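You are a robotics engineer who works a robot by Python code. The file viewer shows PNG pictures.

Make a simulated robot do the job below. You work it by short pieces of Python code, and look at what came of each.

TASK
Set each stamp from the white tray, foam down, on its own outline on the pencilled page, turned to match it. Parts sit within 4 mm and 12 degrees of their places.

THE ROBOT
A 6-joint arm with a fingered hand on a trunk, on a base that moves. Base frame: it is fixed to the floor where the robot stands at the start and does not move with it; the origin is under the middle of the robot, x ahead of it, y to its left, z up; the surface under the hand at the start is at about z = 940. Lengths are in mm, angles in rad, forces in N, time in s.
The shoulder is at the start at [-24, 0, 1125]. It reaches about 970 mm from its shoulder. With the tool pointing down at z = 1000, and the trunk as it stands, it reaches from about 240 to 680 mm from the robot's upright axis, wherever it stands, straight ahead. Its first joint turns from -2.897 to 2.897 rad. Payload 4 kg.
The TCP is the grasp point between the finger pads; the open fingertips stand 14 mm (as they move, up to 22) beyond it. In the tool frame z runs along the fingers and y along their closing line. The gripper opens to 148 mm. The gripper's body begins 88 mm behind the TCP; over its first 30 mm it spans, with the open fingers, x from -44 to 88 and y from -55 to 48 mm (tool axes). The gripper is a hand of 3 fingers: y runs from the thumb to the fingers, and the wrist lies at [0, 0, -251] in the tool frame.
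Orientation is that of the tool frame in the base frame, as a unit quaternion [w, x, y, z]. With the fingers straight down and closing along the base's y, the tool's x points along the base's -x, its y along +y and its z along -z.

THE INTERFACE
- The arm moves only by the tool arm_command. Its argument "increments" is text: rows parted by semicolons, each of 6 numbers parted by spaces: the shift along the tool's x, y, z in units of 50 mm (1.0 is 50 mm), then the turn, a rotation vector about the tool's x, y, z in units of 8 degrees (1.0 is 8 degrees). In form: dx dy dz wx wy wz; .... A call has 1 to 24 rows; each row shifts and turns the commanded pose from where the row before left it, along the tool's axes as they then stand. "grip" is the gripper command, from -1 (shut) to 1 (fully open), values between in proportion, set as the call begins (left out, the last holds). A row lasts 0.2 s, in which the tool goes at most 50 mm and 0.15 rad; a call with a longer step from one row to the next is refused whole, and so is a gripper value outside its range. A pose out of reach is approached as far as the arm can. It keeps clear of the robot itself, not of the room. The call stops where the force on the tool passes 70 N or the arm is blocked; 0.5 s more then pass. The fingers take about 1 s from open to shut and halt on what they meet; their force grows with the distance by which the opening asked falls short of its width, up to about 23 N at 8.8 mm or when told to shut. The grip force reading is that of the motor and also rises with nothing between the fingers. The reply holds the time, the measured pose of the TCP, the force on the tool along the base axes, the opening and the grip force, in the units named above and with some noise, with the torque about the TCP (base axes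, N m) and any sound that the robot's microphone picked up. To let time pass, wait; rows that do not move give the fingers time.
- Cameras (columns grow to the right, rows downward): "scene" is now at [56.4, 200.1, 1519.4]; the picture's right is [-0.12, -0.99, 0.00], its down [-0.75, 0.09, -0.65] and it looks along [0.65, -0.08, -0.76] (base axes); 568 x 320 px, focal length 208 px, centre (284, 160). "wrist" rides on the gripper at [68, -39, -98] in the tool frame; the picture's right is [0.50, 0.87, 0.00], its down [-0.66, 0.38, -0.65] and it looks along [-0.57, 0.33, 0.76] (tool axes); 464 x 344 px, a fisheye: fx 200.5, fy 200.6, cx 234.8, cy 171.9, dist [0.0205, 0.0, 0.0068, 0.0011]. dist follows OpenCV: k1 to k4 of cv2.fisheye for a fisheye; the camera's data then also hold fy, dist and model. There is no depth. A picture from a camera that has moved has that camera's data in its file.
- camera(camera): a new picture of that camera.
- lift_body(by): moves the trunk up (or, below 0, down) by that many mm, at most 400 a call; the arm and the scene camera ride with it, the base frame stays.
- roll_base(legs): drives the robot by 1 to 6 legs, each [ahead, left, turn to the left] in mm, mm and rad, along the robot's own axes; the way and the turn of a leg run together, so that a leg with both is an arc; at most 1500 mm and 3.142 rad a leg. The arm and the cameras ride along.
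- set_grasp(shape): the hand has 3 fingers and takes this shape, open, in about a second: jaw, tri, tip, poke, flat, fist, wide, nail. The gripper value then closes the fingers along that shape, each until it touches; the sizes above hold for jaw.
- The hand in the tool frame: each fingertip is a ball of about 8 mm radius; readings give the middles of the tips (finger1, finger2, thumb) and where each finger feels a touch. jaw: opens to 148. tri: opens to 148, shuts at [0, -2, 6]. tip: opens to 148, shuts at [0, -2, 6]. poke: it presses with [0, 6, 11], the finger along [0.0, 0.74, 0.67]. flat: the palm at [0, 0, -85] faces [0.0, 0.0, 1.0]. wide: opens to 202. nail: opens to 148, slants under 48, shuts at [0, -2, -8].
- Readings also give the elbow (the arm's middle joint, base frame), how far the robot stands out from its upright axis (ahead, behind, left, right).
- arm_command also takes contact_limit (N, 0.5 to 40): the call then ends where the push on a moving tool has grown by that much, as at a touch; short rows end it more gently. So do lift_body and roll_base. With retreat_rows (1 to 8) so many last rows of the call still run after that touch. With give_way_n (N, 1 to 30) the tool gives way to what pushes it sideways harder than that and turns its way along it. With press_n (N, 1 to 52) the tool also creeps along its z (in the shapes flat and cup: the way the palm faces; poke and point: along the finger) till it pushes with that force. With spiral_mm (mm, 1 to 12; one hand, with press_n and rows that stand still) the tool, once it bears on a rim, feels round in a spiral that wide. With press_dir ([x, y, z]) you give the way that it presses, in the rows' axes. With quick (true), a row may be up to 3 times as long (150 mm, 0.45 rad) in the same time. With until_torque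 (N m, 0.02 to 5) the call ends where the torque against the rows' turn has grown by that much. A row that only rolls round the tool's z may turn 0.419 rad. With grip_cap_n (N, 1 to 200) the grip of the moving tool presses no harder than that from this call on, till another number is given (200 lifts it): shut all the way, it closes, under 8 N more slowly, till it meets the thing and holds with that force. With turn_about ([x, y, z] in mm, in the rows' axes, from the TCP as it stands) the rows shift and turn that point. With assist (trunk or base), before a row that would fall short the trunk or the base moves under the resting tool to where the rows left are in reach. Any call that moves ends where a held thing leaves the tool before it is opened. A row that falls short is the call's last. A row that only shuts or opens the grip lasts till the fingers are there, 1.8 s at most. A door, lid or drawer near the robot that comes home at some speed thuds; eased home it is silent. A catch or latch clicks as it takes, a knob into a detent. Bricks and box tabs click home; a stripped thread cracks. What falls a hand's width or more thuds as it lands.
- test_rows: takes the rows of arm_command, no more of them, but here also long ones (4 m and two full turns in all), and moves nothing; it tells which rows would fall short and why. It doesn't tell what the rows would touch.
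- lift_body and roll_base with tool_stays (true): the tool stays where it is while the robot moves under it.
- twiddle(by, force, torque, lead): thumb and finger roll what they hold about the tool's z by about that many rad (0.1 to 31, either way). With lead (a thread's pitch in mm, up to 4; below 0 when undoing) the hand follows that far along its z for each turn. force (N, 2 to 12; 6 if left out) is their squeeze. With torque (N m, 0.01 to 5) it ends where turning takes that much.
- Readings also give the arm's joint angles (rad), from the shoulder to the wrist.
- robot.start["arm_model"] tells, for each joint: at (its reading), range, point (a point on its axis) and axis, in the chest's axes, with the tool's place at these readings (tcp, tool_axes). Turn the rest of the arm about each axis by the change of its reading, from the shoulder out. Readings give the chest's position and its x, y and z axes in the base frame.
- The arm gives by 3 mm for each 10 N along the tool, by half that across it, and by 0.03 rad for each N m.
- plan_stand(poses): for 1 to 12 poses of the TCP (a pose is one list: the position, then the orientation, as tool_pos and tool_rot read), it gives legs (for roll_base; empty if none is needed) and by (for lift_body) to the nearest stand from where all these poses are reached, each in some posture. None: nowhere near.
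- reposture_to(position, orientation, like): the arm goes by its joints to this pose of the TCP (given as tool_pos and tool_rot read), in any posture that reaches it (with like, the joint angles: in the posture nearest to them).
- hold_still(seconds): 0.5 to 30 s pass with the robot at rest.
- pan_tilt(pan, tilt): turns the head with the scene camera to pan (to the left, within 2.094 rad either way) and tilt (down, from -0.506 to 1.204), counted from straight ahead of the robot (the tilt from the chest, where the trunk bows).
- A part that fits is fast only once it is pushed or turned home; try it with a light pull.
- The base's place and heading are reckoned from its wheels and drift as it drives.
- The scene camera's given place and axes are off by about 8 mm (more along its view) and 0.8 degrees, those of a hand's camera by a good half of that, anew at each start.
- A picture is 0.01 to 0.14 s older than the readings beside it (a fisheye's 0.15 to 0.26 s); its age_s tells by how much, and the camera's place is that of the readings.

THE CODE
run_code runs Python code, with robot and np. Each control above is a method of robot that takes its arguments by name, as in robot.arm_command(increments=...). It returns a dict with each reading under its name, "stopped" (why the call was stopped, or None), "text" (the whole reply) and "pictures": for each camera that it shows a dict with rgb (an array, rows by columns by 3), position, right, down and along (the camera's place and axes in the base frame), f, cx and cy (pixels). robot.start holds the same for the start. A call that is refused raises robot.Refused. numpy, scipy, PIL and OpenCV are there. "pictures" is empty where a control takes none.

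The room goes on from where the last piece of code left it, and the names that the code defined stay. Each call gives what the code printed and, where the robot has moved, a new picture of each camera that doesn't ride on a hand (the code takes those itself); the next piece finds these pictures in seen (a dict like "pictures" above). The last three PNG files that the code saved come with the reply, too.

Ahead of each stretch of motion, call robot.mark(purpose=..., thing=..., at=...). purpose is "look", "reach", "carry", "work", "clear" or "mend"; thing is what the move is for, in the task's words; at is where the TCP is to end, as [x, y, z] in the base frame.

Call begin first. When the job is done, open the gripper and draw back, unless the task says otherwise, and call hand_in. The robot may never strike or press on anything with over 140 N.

Request:
begin()

```text
The code runs in /workdir/runs/start0.
time_s: 0.0
tool_pos: [404.1, 121.2, 1168.0]
tool_rot: [-0.001, 0.0, 1.0, 0.0]
ft_force: [-0.5, -0.1, -0.3]
ft_torque: [0.03, 0.0, -0.02]
width: 147.9
grasp_force: 0.1
shape: jaw
fingertips: [[71.5, 41.0, 5.6], [-71.0, 41.5, 5.0], [-0.2, -81.9, 6.1]]
joint angles: [-0.305, 0.054, 0.0, 1.696, -0.042, 1.265, -1.255]
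elbow: [78.9, 14.4, 1483.6]
trunk travel left (down, up): [-275.0, 42.0]
robot x, y, heading: [-1.5, -2.2, -0.0]
stands out: [487.0, 278.0, 343.0, 260.0]
chest position: [-54.5, -0.1, 1128.7]
chest axes: [[0.9912, 0.0, -0.1322], [0.0, 1.0, 0.0], [0.1322, 0.0, 0.9912]]
head pan, tilt: [-0.117, 0.857]
at 0 s; pictures: scene
```

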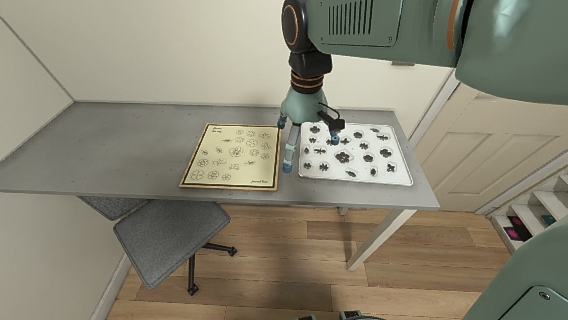

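```python
from PIL import Image
import cv2
print(robot.start.keys())
for k,v in robot.start.items():
    if k!='pictures': print(k,v)
s=robot.camera(camera='scene'); w=robot.camera(camera='wrist')
def info(p):
    return {k:v for k,v in p.items() if k!='rgb'}
print(s['text']); 
S=s['pictures']['scene'];W=w['pictures']['wrist']
print(info(S));print(info(W))
def save(a,name,sc=1):
    if sc!=1: a=cv2.resize(a,None,fx=sc,fy=sc,interpolation=cv2.INTER_CUBIC)
    Image.fromarray(a).save(name)
save(S['rgb'][100:210,165:425],'s.png',6)
save(W['rgb'],'w.png',3)
```

```text
dict_keys(['stopped', 'text', 'time_s', 'tool_pos', 'tool_rot', 'ft_force', 'ft_torque', 'width', 'grasp_force', 'shape', 'fingertips', 'joint angles', 'elbow', 'trunk travel left (down, up)', 'robot x, y, heading', 'stands out', 'chest position', 'chest axes', 'head pan, tilt', 'pictures', 'arm_model'])
stopped None
text time_s: 0.0
tool_pos: [404.1, 121.2, 1168.0]
tool_rot: [-0.001, 0.0, 1.0, 0.0]
ft_force: [-0.5, -0.1, -0.3]
ft_torque: [0.03, 0.0, -0.02]
width: 147.9
grasp_force: 0.1
shape: jaw
fingertips: [[71.5, 41.0, 5.6], [-71.0, 41.5, 5.0], [-0.2, -81.9, 6.1]]
joint angles: [-0.305, 0.054, 0.0, 1.696, -0.042, 1.265, -1.255]
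elbow: [78.9, 14.4, 1483.6]
trunk travel left (down, up): [-275.0, 42.0]
robot x, y, heading: [-1.5, -2.2, -0.0]
stands out: [487.0, 278.0, 343.0, 260.0]
chest position: [-54.5, -0.1, 1128.7]
chest axes: [[0.9912, 0.0, -0.1322], [0.0, 1.0, 0.0], [0.1322, 0.0, 0.9912]]
head pan, tilt: [-0.117, 0.857]
time_s 0.0
tool_pos [404.1, 121.2, 1168.0]
tool_rot [-0.001, 0.0, 1.0, 0.0]
ft_force [-0.5, -0.1, -0.3]
ft_torque [0.03, 0.0, -0.02]
width 147.9
grasp_force 0.1
shape jaw
fingertips [[71.5, 41.0, 5.6], [-71.0, 41.5, 5.0], [-0.2, -81.9, 6.1]]
joint angles [-0.305, 0.054, 0.0, 1.696, -0.042, 1.265, -1.255]
elbow [78.9, 14.4, 1483.6]
trunk travel left (down, up) [-275.0, 42.0]
robot x, y, heading [-1.5, -2.2, -0.0]
stands out [487.0, 278.0, 343.0, 260.0]
chest position [-54.5, -0.1, 1128.7]
chest axes [[0.9912, 0.0, -0.1322], [0.0, 1.0, 0.0], [0.1322, 0.0, 0.9912]]
head pan, tilt [-0.117, 0.857]
arm_model {'at': [-0.30561, 0.05358, 0.0, 1.69663, -0.04189, 1.26467, -1.25507], 'range': [[-2.86234, 2.86234], [-1.46608, 2.05949], [0.0, 0.0], [0.03491, 2.56563], [-2.86234, 2.86234], [-2.00713, 2.00713], [-3.00197, 3.00197]], 'point': [[30.0, 0.0, -167.5], [30.0, 0.0, 0.0], [35.7, 1.8, 112.2], [85.3, 17.5, 371.8], [195.6, 52.2, 389.5], [416.1, 121.8, 347.5], [425.4, 121.8, 278.2]], 'axis': [[0.0, 0.0, -1.0], [-0.3009, 0.9537, 0.0], [0.0, 0.0, 0.0], [-0.3009, 0.9537, 0.0], [0.9384, 0.296, -0.1785], [-0.3077, 0.9506, -0.0412], [0.1327, 0.0, -0.9912]], 'slides': [False, False, False, False, False, False, False], 'tcp': [449.4, 121.8, 99.1], 'tool_axes': [[-0.9912, 0.0, -0.1327], [0.0, 1.0, 0.0], [0.1327, 0.0, -0.9912]]}
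taken
{'position': array([  56.4,  200.1, 1519.4]), 'right': array([-0.1165, -0.9932,  0.    ]), 'down': array([-0.7509,  0.0881, -0.6545]), 'along': array([ 0.65  , -0.0762, -0.7561]), 'f': 208.0, 'cx': 284.0, 'cy': 160.0, 'age_s': 0.035}
{'position': array([ 336.7,   81.1, 1267.8]), 'right': array([-5.005e-01,  8.657e-01, -4.000e-04]), 'down': array([0.6542, 0.3785, 0.6548]), 'along': array([ 0.5671,  0.3275, -0.7558]), 'f': 200.5, 'cx': 234.8, 'cy': 171.9, 'fy': 200.6, 'dist': array([0.0205, 0.    , 0.0068, 0.0011]), 'model': 'fisheye', 'age_s': 0.226}
at 0 s; pictures: s.png, w.png
```

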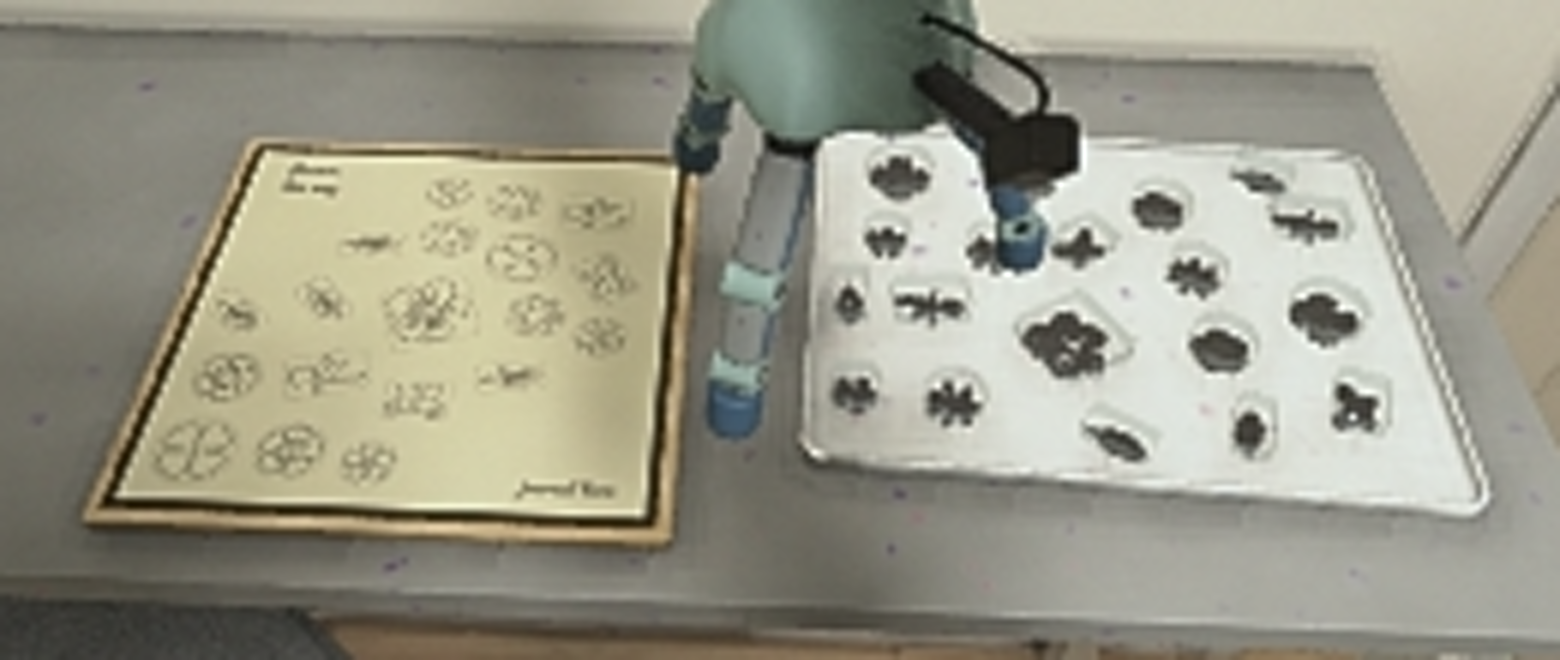

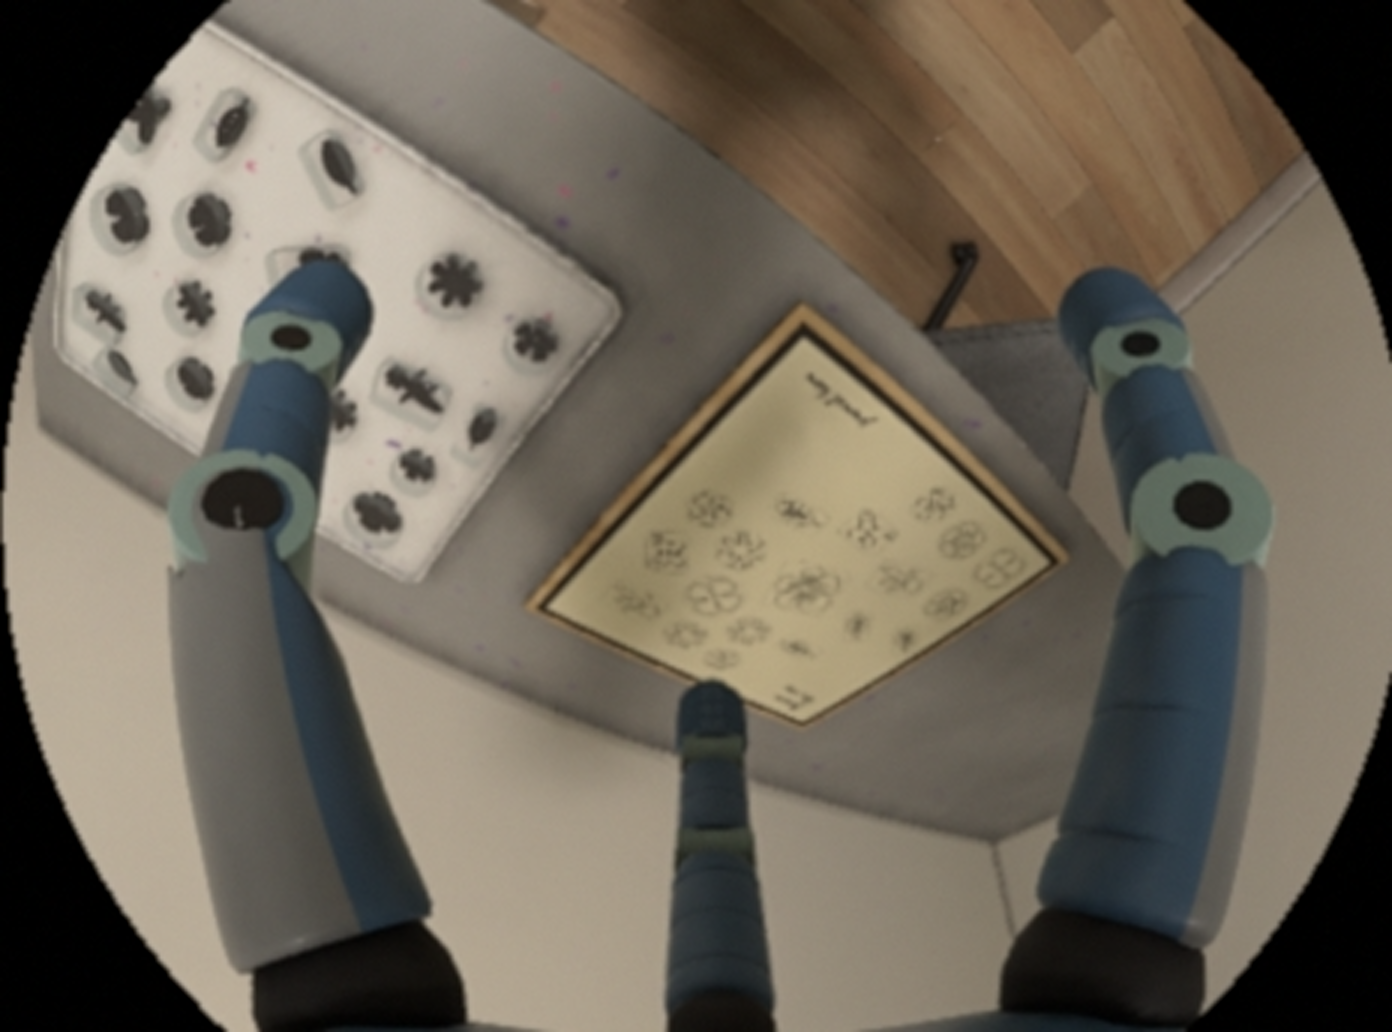

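```python
from scipy.spatial.transform import Rotation as Rot
import pickle
def grab(cam,n=6):
    ims=[];ps=[]
    for i in range(n):
        r=robot.camera(camera=cam); p=r['pictures'][cam]; ims.append(p['rgb'].astype(np.float32)); ps.append(p)
    q=dict(ps[-1]); q['rgb']=np.mean(ims,0)
    for k in ['position','right','down','along']: q[k]=np.mean([p[k] for p in ps],0)
    q['sd']=np.std(ims,0).mean(); q['reading']={k:v for k,v in r.items() if k not in('pictures','text')}
    return q
def proj(p,X):
    d=np.asarray(X,float)-p['position']
    x=d@p['right'];y=d@p['down'];z=d@p['along']
    if p.get('model')=='fisheye':
        r=np.hypot(x,y)+1e-12; th=np.arctan2(r,z); k=p['dist']
        td=th*(1+k[0]*th**2+k[1]*th**4+k[2]*th**6+k[3]*th**8)
        return np.stack([p['cx']+p['f']*td*x/r,p['cy']+p['fy']*td*y/r],-1)
    return np.stack([p['cx']+p['f']*x/z,p['cy']+p['f']*y/z],-1)
def ray(p,uv):
    uv=np.asarray(uv,float)
    a=(uv[...,0]-p['cx'])/p['f']; b=(uv[...,1]-p['cy'])/p.get('fy',p['f'])
    if p.get('model')=='fisheye':
        td=np.hypot(a,b)+1e-12; th=td.copy(); k=p['dist']
        for i in range(20): th=td/(1+k[0]*th**2+k[1]*th**4+k[2]*th**6+k[3]*th**8)
        a,b,c=np.sin(th)*a/td,np.sin(th)*b/td,np.cos(th)
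    else: c=np.ones_like(a)
    d=a[...,None]*p['right']+b[...,None]*p['down']+c[...,None]*p['along']
    return d/np.linalg.norm(d,axis=-1,keepdims=True)
def onz(p,uv,z):
    d=ray(p,uv); return p['position']+d*((z-p['position'][2])/d[...,2])[...,None]
def rect(p,x0,x1,y0,y1,z,res=0.5):
    # up = +x, right = -y
    xs=np.arange(x1,x0,-res); ys=np.arange(y1,y0,-res)
    X,Y=np.meshgrid(xs,ys,indexing='ij')
    uv=proj(p,np.stack([X,Y,np.full_like(X,z)],-1)).astype(np.float32)
    return cv2.remap(p['rgb'].astype(np.float32),uv[...,0],uv[...,1],cv2.INTER_CUBIC)
def u8(a): return np.clip(a,0,255).astype(np.uint8)
def grid(im,x1,y1,res,step=50):
    im=u8(im).copy();H,Wd=im.shape[:2]
    for x in range(int(np.floor(x1/step))*step,int(x1-H*res),-step):
        r=int((x1-x)/res); cv2.line(im,(0,r),(12,r),(255,0,0),1); cv2.putText(im,str(x),(14,r+4),0,0.45,(255,0,0),1)
    for y in range(int(np.floor(y1/step))*step,int(y1-Wd*res),-step):
        c=int((y1-y)/res); cv2.line(im,(c,0),(c,12),(255,0,0),1); cv2.putText(im,str(y),(c-12,26),0,0.45,(255,0,0),1)
    return im
S0=grab('scene',16);W0=grab('wrist',16)
print(S0['sd'],W0['sd'],S0['reading']['time_s'])
save(grid(rect(S0,380,820,-340,500,940,0.5),820,500,0.5),'s.png')
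save(grid(rect(W0,380,820,-340,500,940,0.5),820,500,0.5),'w.png')
```

```text
Traceback (most recent call last):
  File "code2", line 46, in <module>
    print(S0['sd'],W0['sd'],S0['reading']['time_s'])
                            ~~~~~~~~~~~~~^^^^^^^^^^
KeyError: 'time_s'
at 0 s; pictures: none, as the robot has not moved
```

```python
print(S0['sd'],W0['sd'],S0['reading'])
save(grid(rect(S0,380,820,-340,500,940,0.5),820,500,0.5),'s.png')
save(grid(rect(W0,380,820,-340,500,940,0.5),820,500,0.5),'w.png')
```

```text
0.72935605 6.4389734 {'stopped': None, 'taken': ''}
at 0 s; pictures: s.png, w.png
```

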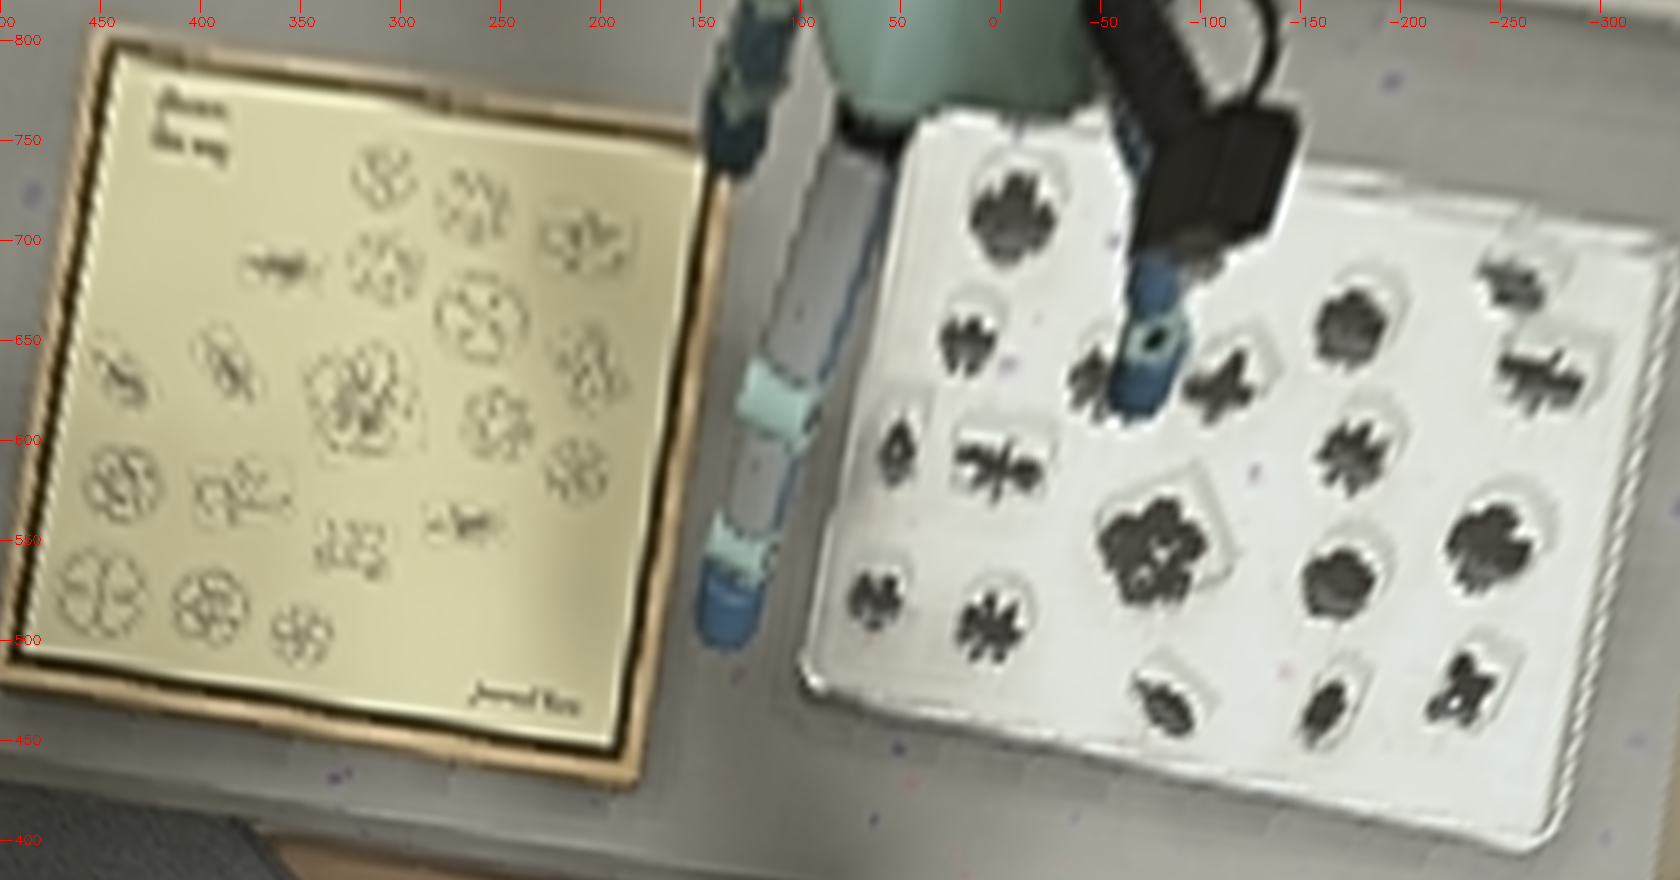

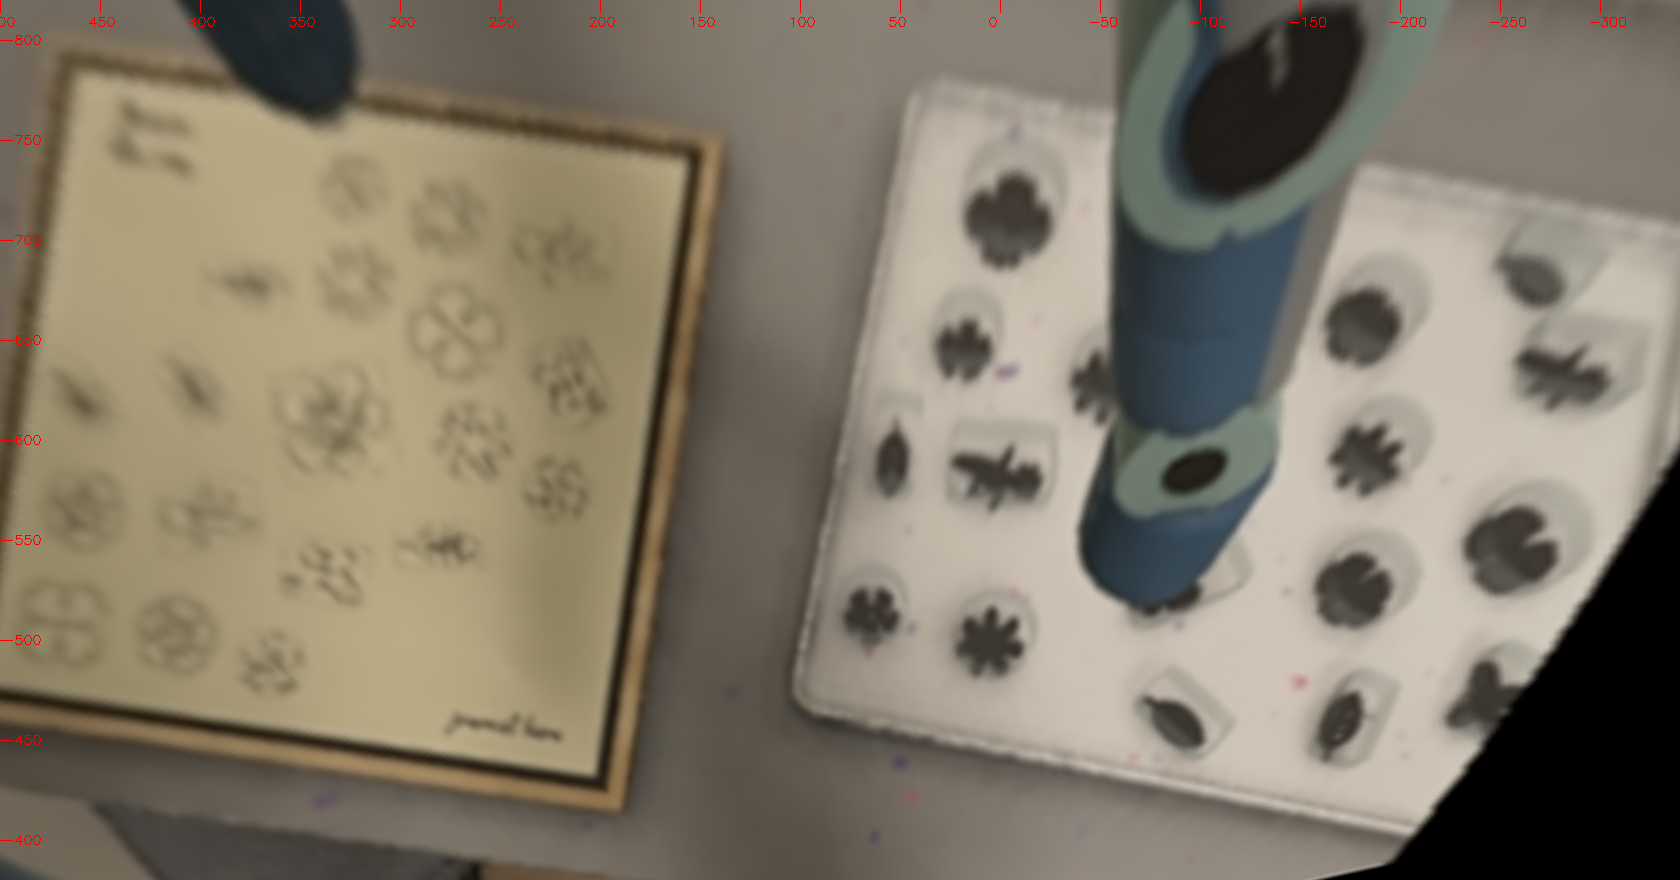

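```python
R0=np.diag([-1.,1,-1])
def Rpsi(psi): return Rot.from_euler('z',psi,degrees=True).as_matrix()@R0
def quat(R):
    q=Rot.from_matrix(R).as_quat(); return [q[3],q[0],q[1],q[2]]
def q2R(q): return Rot.from_quat([q[1],q[2],q[3],q[0]]).as_matrix()
pts=[(730,320),(700,215),(630,450),(520,460),(680,-265),(475,-240),(715,-5),(505,5)]
poses=[[x,y,955]+quat(Rpsi(-60)) for x,y in pts]+[[x,y,1060]+quat(Rpsi(-60)) for x,y in [(730,320),(680,-265),(630,450)]]
r=robot.plan_stand(poses=[[float(v) for v in p] for p in poses]); print(r)
save(grid(rect(S0,150,950,-600,900,940,1),950,900,1,100),'s.png')
save(u8(S0['rgb']),'w.png',3)
```

```text
{'stopped': None, 'text': 'legs: [[300.0, 150.0, 0.0]]\nby: 0.0', 'legs': [[300.0, 150.0, 0.0]], 'by': 0.0, 'pictures': {}}
at 0 s; pictures: scene, s.png, w.png
```

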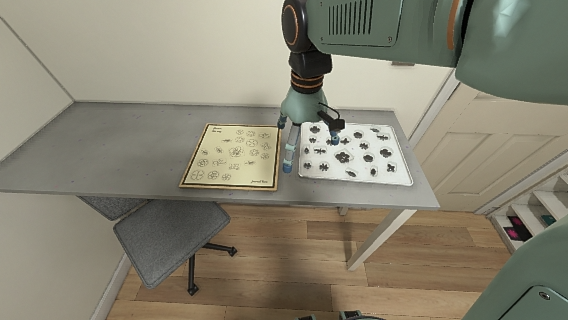

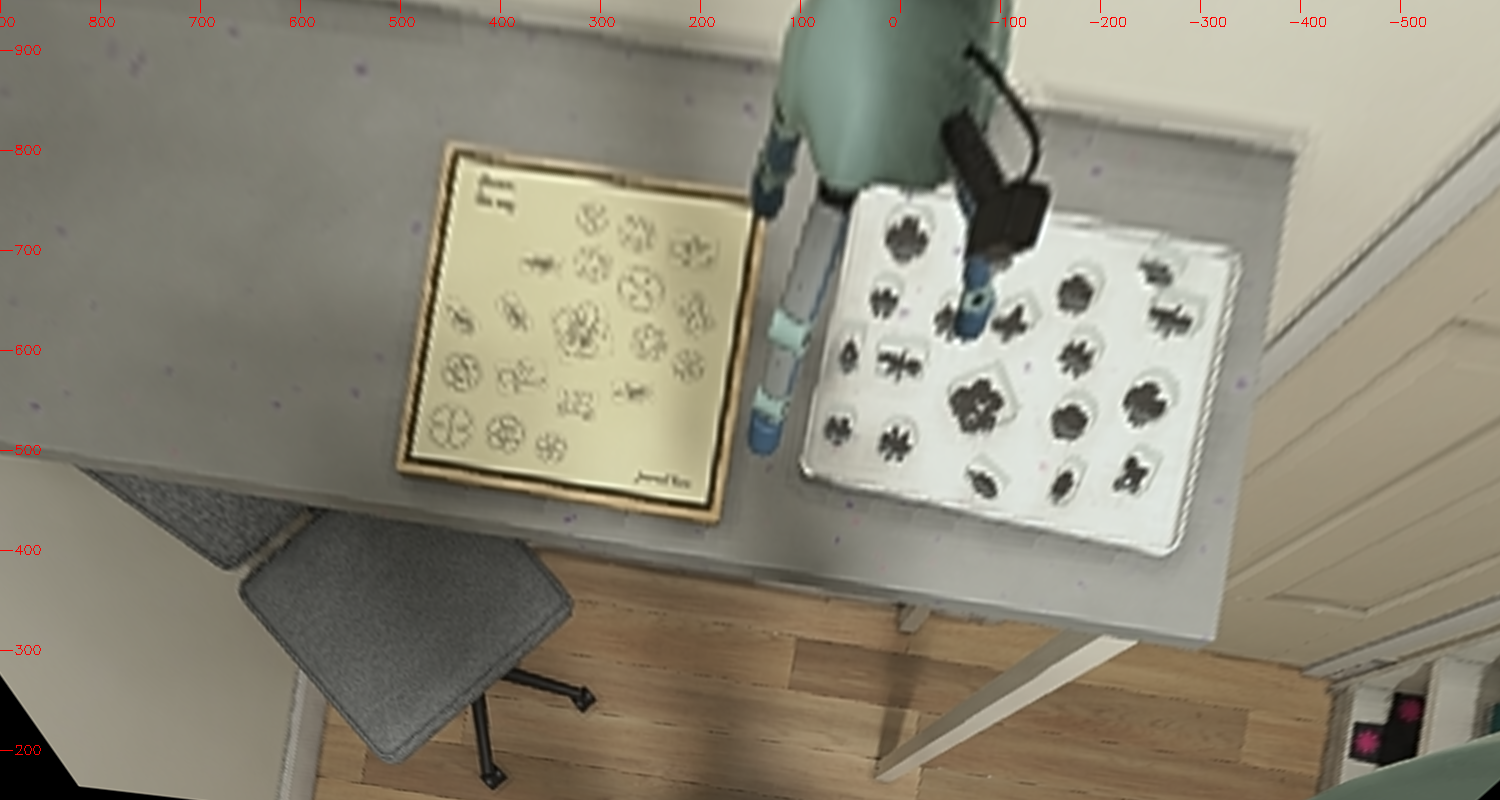

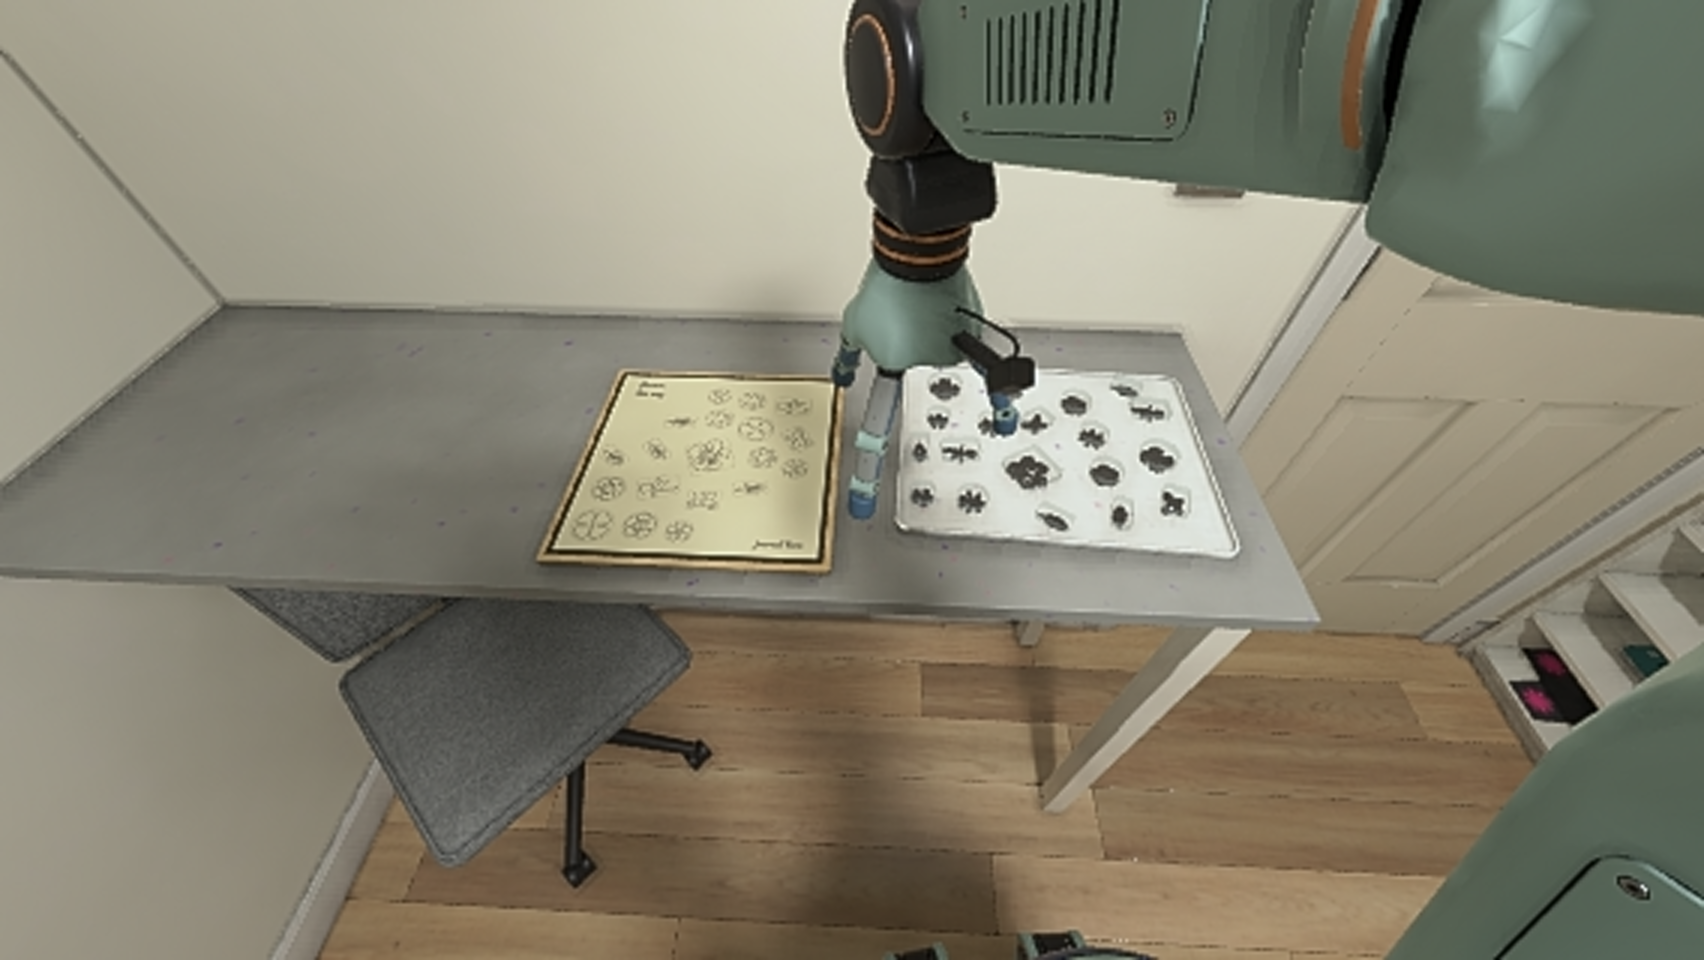

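```python
for nm,uv,z in [('wheel1',(700,752),30),('wheel2',(577,870),30),('seatcorner',(690,658),480),('seatcorner2',(450,865),480),('seatcorner',(690,658),620),('seatcorner2',(450,865),620),('leg',(1052,808),0),('basefront',(1050,935),250),('basefront',(1050,935),100),('basefront',(920,950),100)]:
    print(nm,onz(S0,np.array(uv)/3,z).round())
cur=dict(pos=np.array(robot.start['tool_pos']),R=q2R(robot.start['tool_rot']))
def row(p0,Ra,p1,Rb):
    d=Ra.T@(np.array(p1)-p0)/50; w=Rot.from_matrix(Ra.T@Rb).as_rotvec(degrees=True)/8
    return ' '.join('%.5f'%v for v in list(d)+list(w))
for b in [(120,90),(150,90),(180,90)]:
  for x,y,z in [(730,320,955),(730,320,1030),(680,-265,955),(680,-265,1030),(630,450,1030),(505,5,955),(460,-90,955)]:
    r=robot.test_rows(increments=row(cur['pos'],cur['R'],[x-b[0],y-b[1],z],Rpsi(-60)))
    print(b,(x,y,z),round(np.hypot(x-b[0],y-b[1])),r['text'][:200].replace('\n',' | '))
```

```text
wheel1 [558. 492.  30.]
wheel2 [353. 733.  30.]
seatcorner [570. 428. 480.]
seatcorner2 [291. 754. 480.]
seatcorner [501. 397. 620.]
seatcorner2 [259. 679. 620.]
leg [ 357. -281.    0.]
basefront [ 124. -137.  250.]
basefront [ 132. -176.  100.]
basefront [138.  66. 100.]
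(120, 90) (730, 320, 955) 652 every row is in reach | fingertips at the last pose, as now bent (base frame): [[611.0, 313.0, 950.0], [682.0, 190.0, 950.0], [540.0, 190.0, 950.0]]
(120, 90) (730, 320, 1030) 652 every row is in reach | fingertips at the last pose, as now bent (base frame): [[611.0, 313.0, 1025.0], [682.0, 190.0, 1025.0], [540.0, 190.0, 1025.0]]
(120, 90) (680, -265, 955) 663 every row is in reach | fingertips at the last pose, as now bent (base frame): [[561.0, -272.0, 950.0], [632.0, -395.0, 950.0], [490.0, -395.0, 949.0]]
(120, 90) (680, -265, 1030) 663 every row is in reach | fingertips at the last pose, as now bent (base frame): [[561.0, -272.0, 1025.0], [632.0, -395.0, 1025.0], [490.0, -395.0, 1024.0]]
(120, 90) (630, 450, 1030) 624 every row is in reach | fingertips at the last pose, as now bent (base frame): [[511.0, 443.0, 1024.0], [582.0, 320.0, 1025.0], [440.0, 320.0, 1024.0]]
(120, 90) (505, 5, 955) 394 every row is in reach | fingertips at the last pose, as now bent (base frame): [[386.0, -2.0, 949.0], [457.0, -125.0, 949.0], [315.0, -125.0, 949.0]]
(120, 90) (460, -90, 955) 385 every row is in reach | fingertips at the last pose, as now bent (base frame): [[341.0, -97.0, 949.0], [412.0, -220.0, 949.0], [270.0, -220.0, 949.0]]
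(150, 90) (730, 320, 955) 624 every row is in reach | fingertips at the last pose, as now bent (base frame): [[581.0, 313.0, 950.0], [652.0, 190.0, 950.0], [510.0, 190.0, 950.0]]
(150, 90) (730, 320, 1030) 624 every row is in reach | fingertips at the last pose, as now bent (base frame): [[581.0, 313.0, 1025.0], [652.0, 190.0, 1025.0], [510.0, 190.0, 1025.0]]
(150, 90) (680, -265, 955) 638 every row is in reach | fingertips at the last pose, as now bent (base frame): [[531.0, -272.0, 950.0], [602.0, -395.0, 950.0], [460.0, -395.0, 949.0]]
(150, 90) (680, -265, 1030) 638 every row is in reach | fingertips at the last pose, as now bent (base frame): [[531.0, -272.0, 1025.0], [602.0, -395.0, 1025.0], [460.0, -395.0, 1024.0]]
(150, 90) (630, 450, 1030) 600 every row is in reach | fingertips at the last pose, as now bent (base frame): [[481.0, 443.0, 1024.0], [552.0, 320.0, 1025.0], [410.0, 320.0, 1024.0]]
(150, 90) (505, 5, 955) 365 every row is in reach | fingertips at the last pose, as now bent (base frame): [[356.0, -2.0, 949.0], [427.0, -125.0, 949.0], [285.0, -125.0, 949.0]]
(150, 90) (460, -90, 955) 358 every row is in reach | fingertips at the last pose, as now bent (base frame): [[311.0, -97.0, 949.0], [382.0, -220.0, 949.0], [240.0, -220.0, 949.0]]
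(180, 90) (730, 320, 955) 596 every row is in reach | fingertips at the last pose, as now bent (base frame): [[551.0, 313.0, 950.0], [622.0, 190.0, 950.0], [480.0, 190.0, 949.0]]
(180, 90) (730, 320, 1030) 596 every row is in reach | fingertips at the last pose, as now bent (base frame): [[551.0, 313.0, 1025.0], [622.0, 190.0, 1025.0], [480.0, 190.0, 1024.0]]
(180, 90) (680, -265, 955) 613 every row is in reach | fingertips at the last pose, as now bent (base frame): [[501.0, -272.0, 949.0], [572.0, -395.0, 950.0], [430.0, -395.0, 949.0]]
(180, 90) (680, -265, 1030) 613 every row is in reach | fingertips at the last pose, as now bent (base frame): [[501.0, -272.0, 1024.0], [572.0, -395.0, 1025.0], [430.0, -395.0, 1024.0]]
(180, 90) (630, 450, 1030) 576 every row is in reach | fingertips at the last pose, as now bent (base frame): [[451.0, 443.0, 1024.0], [522.0, 320.0, 1025.0], [380.0, 320.0, 1024.0]]
(180, 90) (505, 5, 955) 336 every row is in reach | fingertips at the last pose, as now bent (base frame): [[326.0, -2.0, 949.0], [397.0, -125.0, 949.0], [255.0, -125.0, 949.0]]
(180, 90) (460, -90, 955) 333 every row is in reach | fingertips at the last pose, as now bent (base frame): [[281.0, -97.0, 949.0], [352.0, -220.0, 949.0], [210.0, -220.0, 949.0]]
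at 0 s; pictures: scene
```

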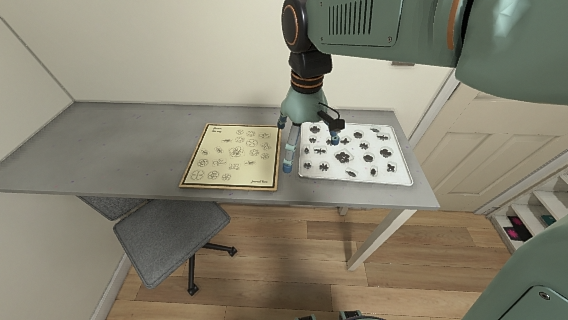

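```python
robot.mark(purpose='reach',thing='stamps in the white tray and the pencilled page',at=[554,211,1168])
r=robot.roll_base(legs=[[150,90,0]]); print(r['text'])
last=r
S1=grab('scene',8);W1=grab('wrist',16)
save(grid(rect(S1,380,820,-340,500,940,0.5),820,500,0.5),'s.png')
save(grid(rect(W1,380,820,-340,500,940,0.5),820,500,0.5),'w.png')
```

```text
time_s: 1.8
tool_pos: [554.2, 210.9, 1168.7]
tool_rot: [0.0, 0.002, 1.0, -0.001]
ft_force: [-0.4, -0.1, 1.1]
ft_torque: [0.02, 0.04, 0.01]
width: 147.9
grasp_force: 0.2
shape: jaw
fingertips: [[71.5, 41.0, 5.6], [-71.0, 41.5, 5.0], [-0.2, -81.9, 6.1]]
joint angles: [-0.305, 0.054, 0.0, 1.696, -0.042, 1.265, -1.255]
elbow: [225.9, 105.0, 1485.7]
trunk travel left (down, up): [-275.0, 42.0]
robot x, y, heading: [148.7, 88.3, -0.001]
stands out: [488.0, 277.0, 344.0, 260.0]
chest position: [94.9, 90.2, 1128.8]
chest axes: [[0.9911, -0.0033, -0.1327], [0.0033, 1.0, -0.0003], [0.1327, -0.0002, 0.9912]]
head pan, tilt: [-0.117, 0.857]
at 2 s; pictures: scene, s.png, w.png
```

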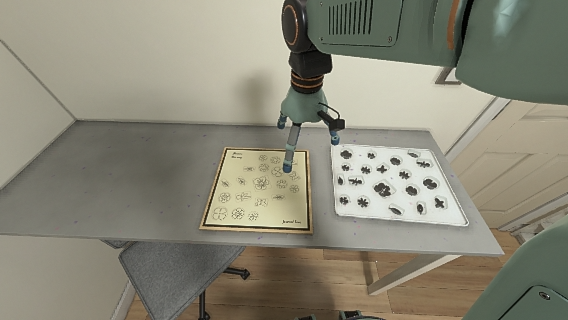

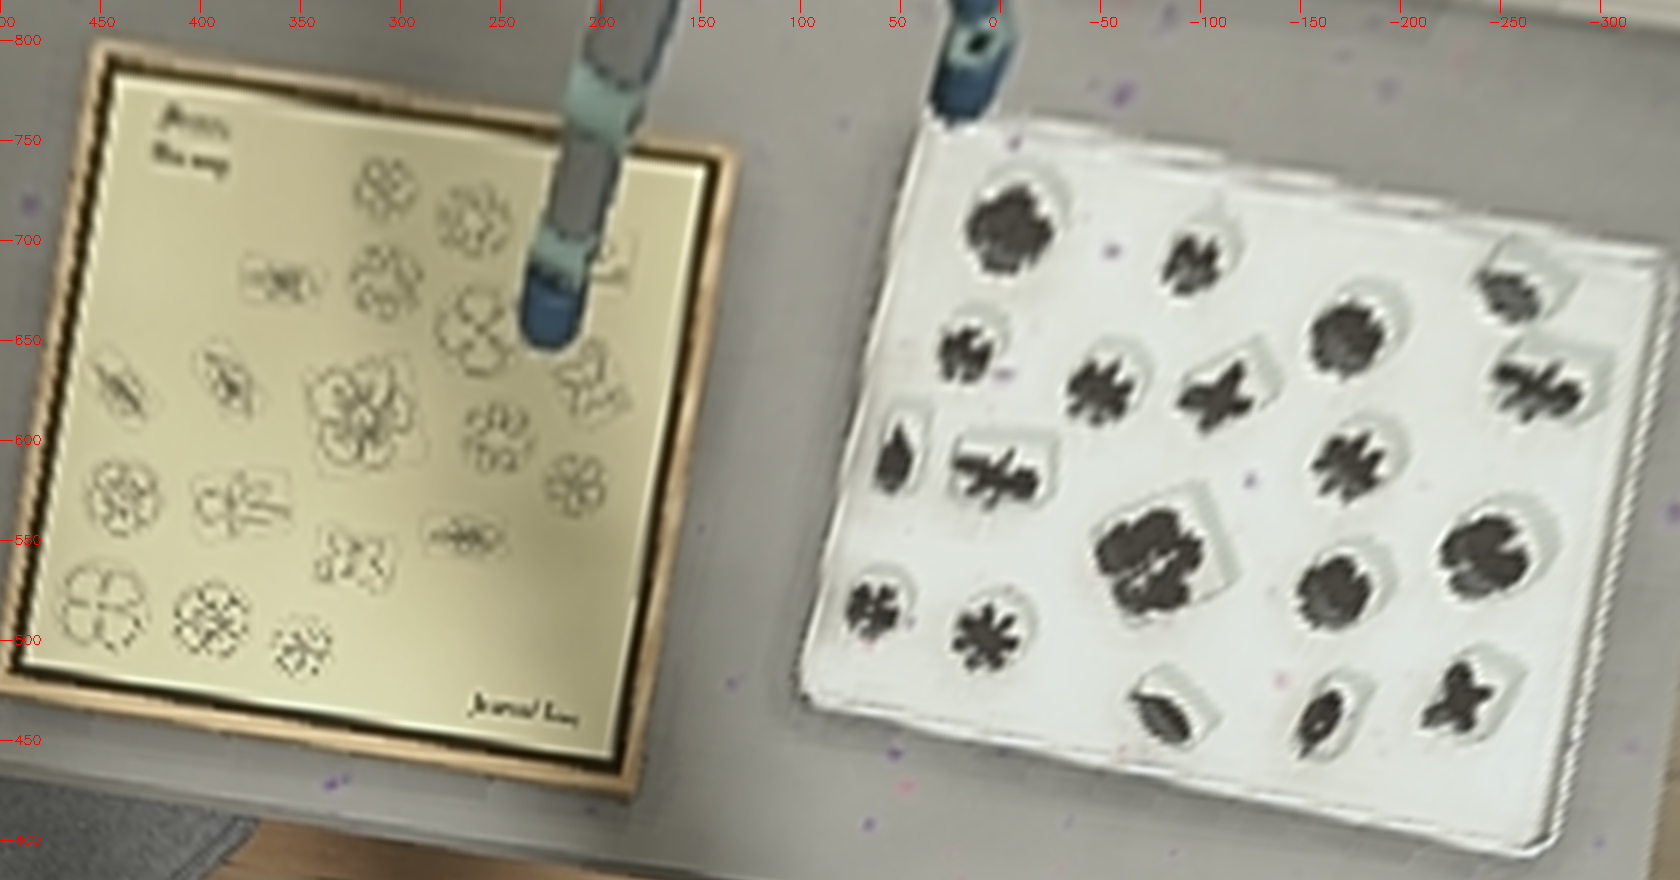

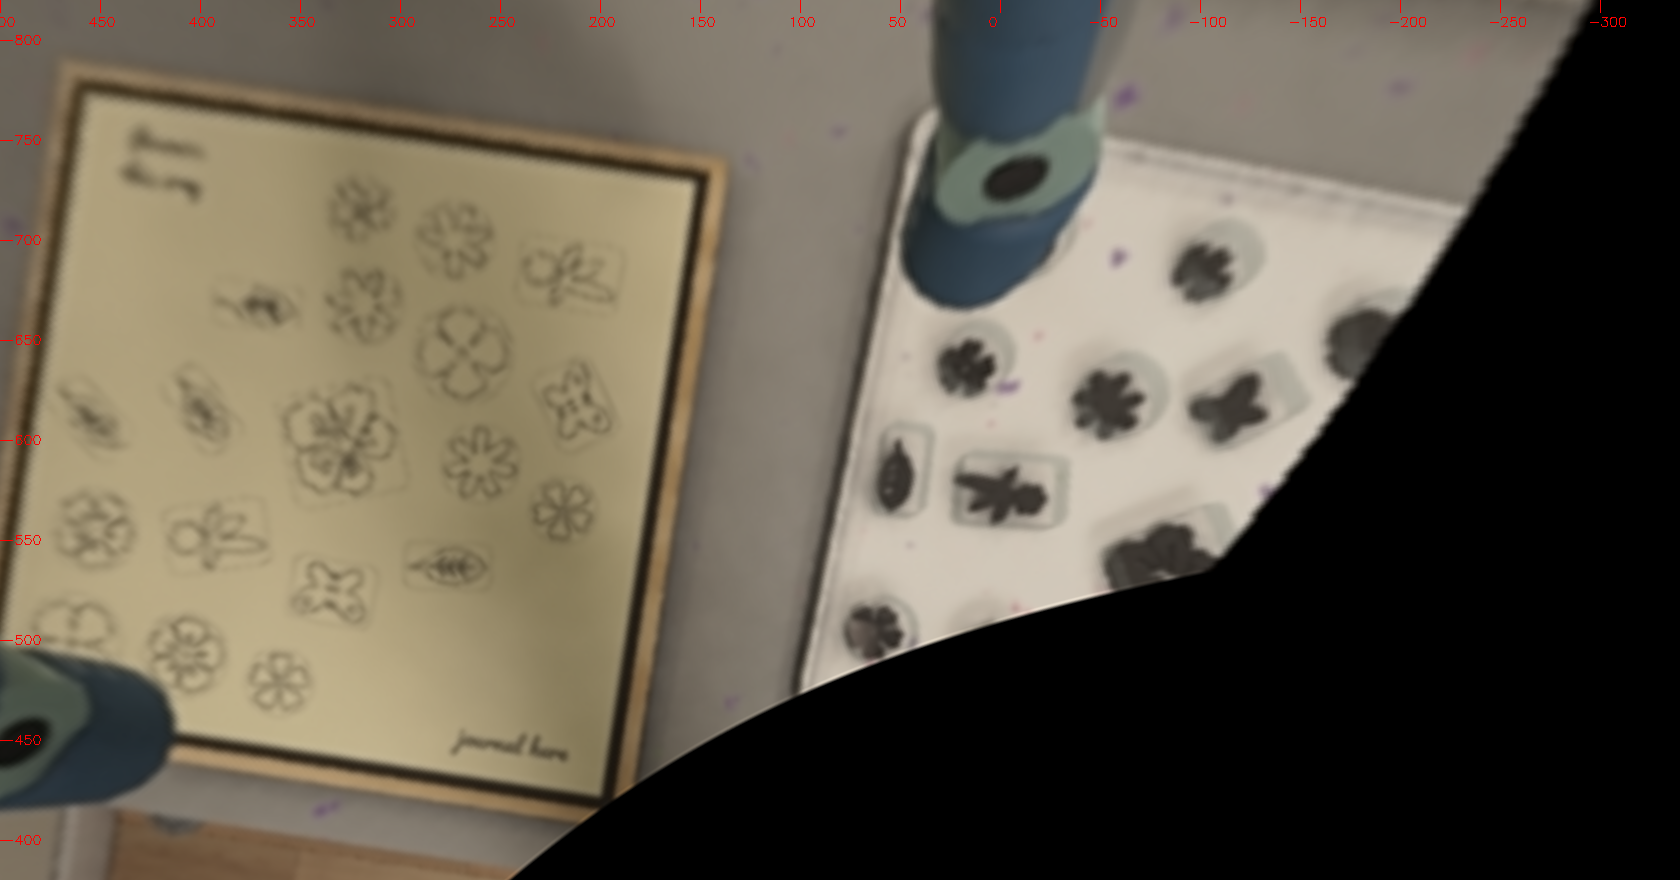

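```python
import time
for i in range(4):
    p=robot.camera(camera='wrist')['pictures']['wrist']; print(p['position'],p['right'],p['along'],p['age_s'])
print(repr(last['tool_rot']),last['tool_pos'])
im=rect(W1,450,750,170,490,943,0.25)
g=im.mean(2); bg=cv2.GaussianBlur(g,(0,0),25); n=np.clip((g/bg-0.7)/0.38,0,1)*255
save(grid(np.dstack([n]*3),750,490,0.25),'w.png')
save(u8(W1['rgb']),'s.png',3)
```

```text
[ 485.2  172.1 1266.9] [-0.4957  0.8685 -0.0019] [ 0.5679  0.3224 -0.7573] 0.23
[ 485.2  172.1 1266.9] [-0.4957  0.8685 -0.0019] [ 0.5679  0.3224 -0.7573] 0.23
[ 485.2  172.1 1266.9] [-0.4957  0.8685 -0.0019] [ 0.5679  0.3224 -0.7573] 0.23
[ 485.2  172.1 1266.9] [-0.4957  0.8685 -0.0019] [ 0.5679  0.3224 -0.7573] 0.23
[0.0, 0.002, 1.0, -0.001] [554.2, 210.9, 1168.7]
at 2 s; pictures: w.png, s.png
```

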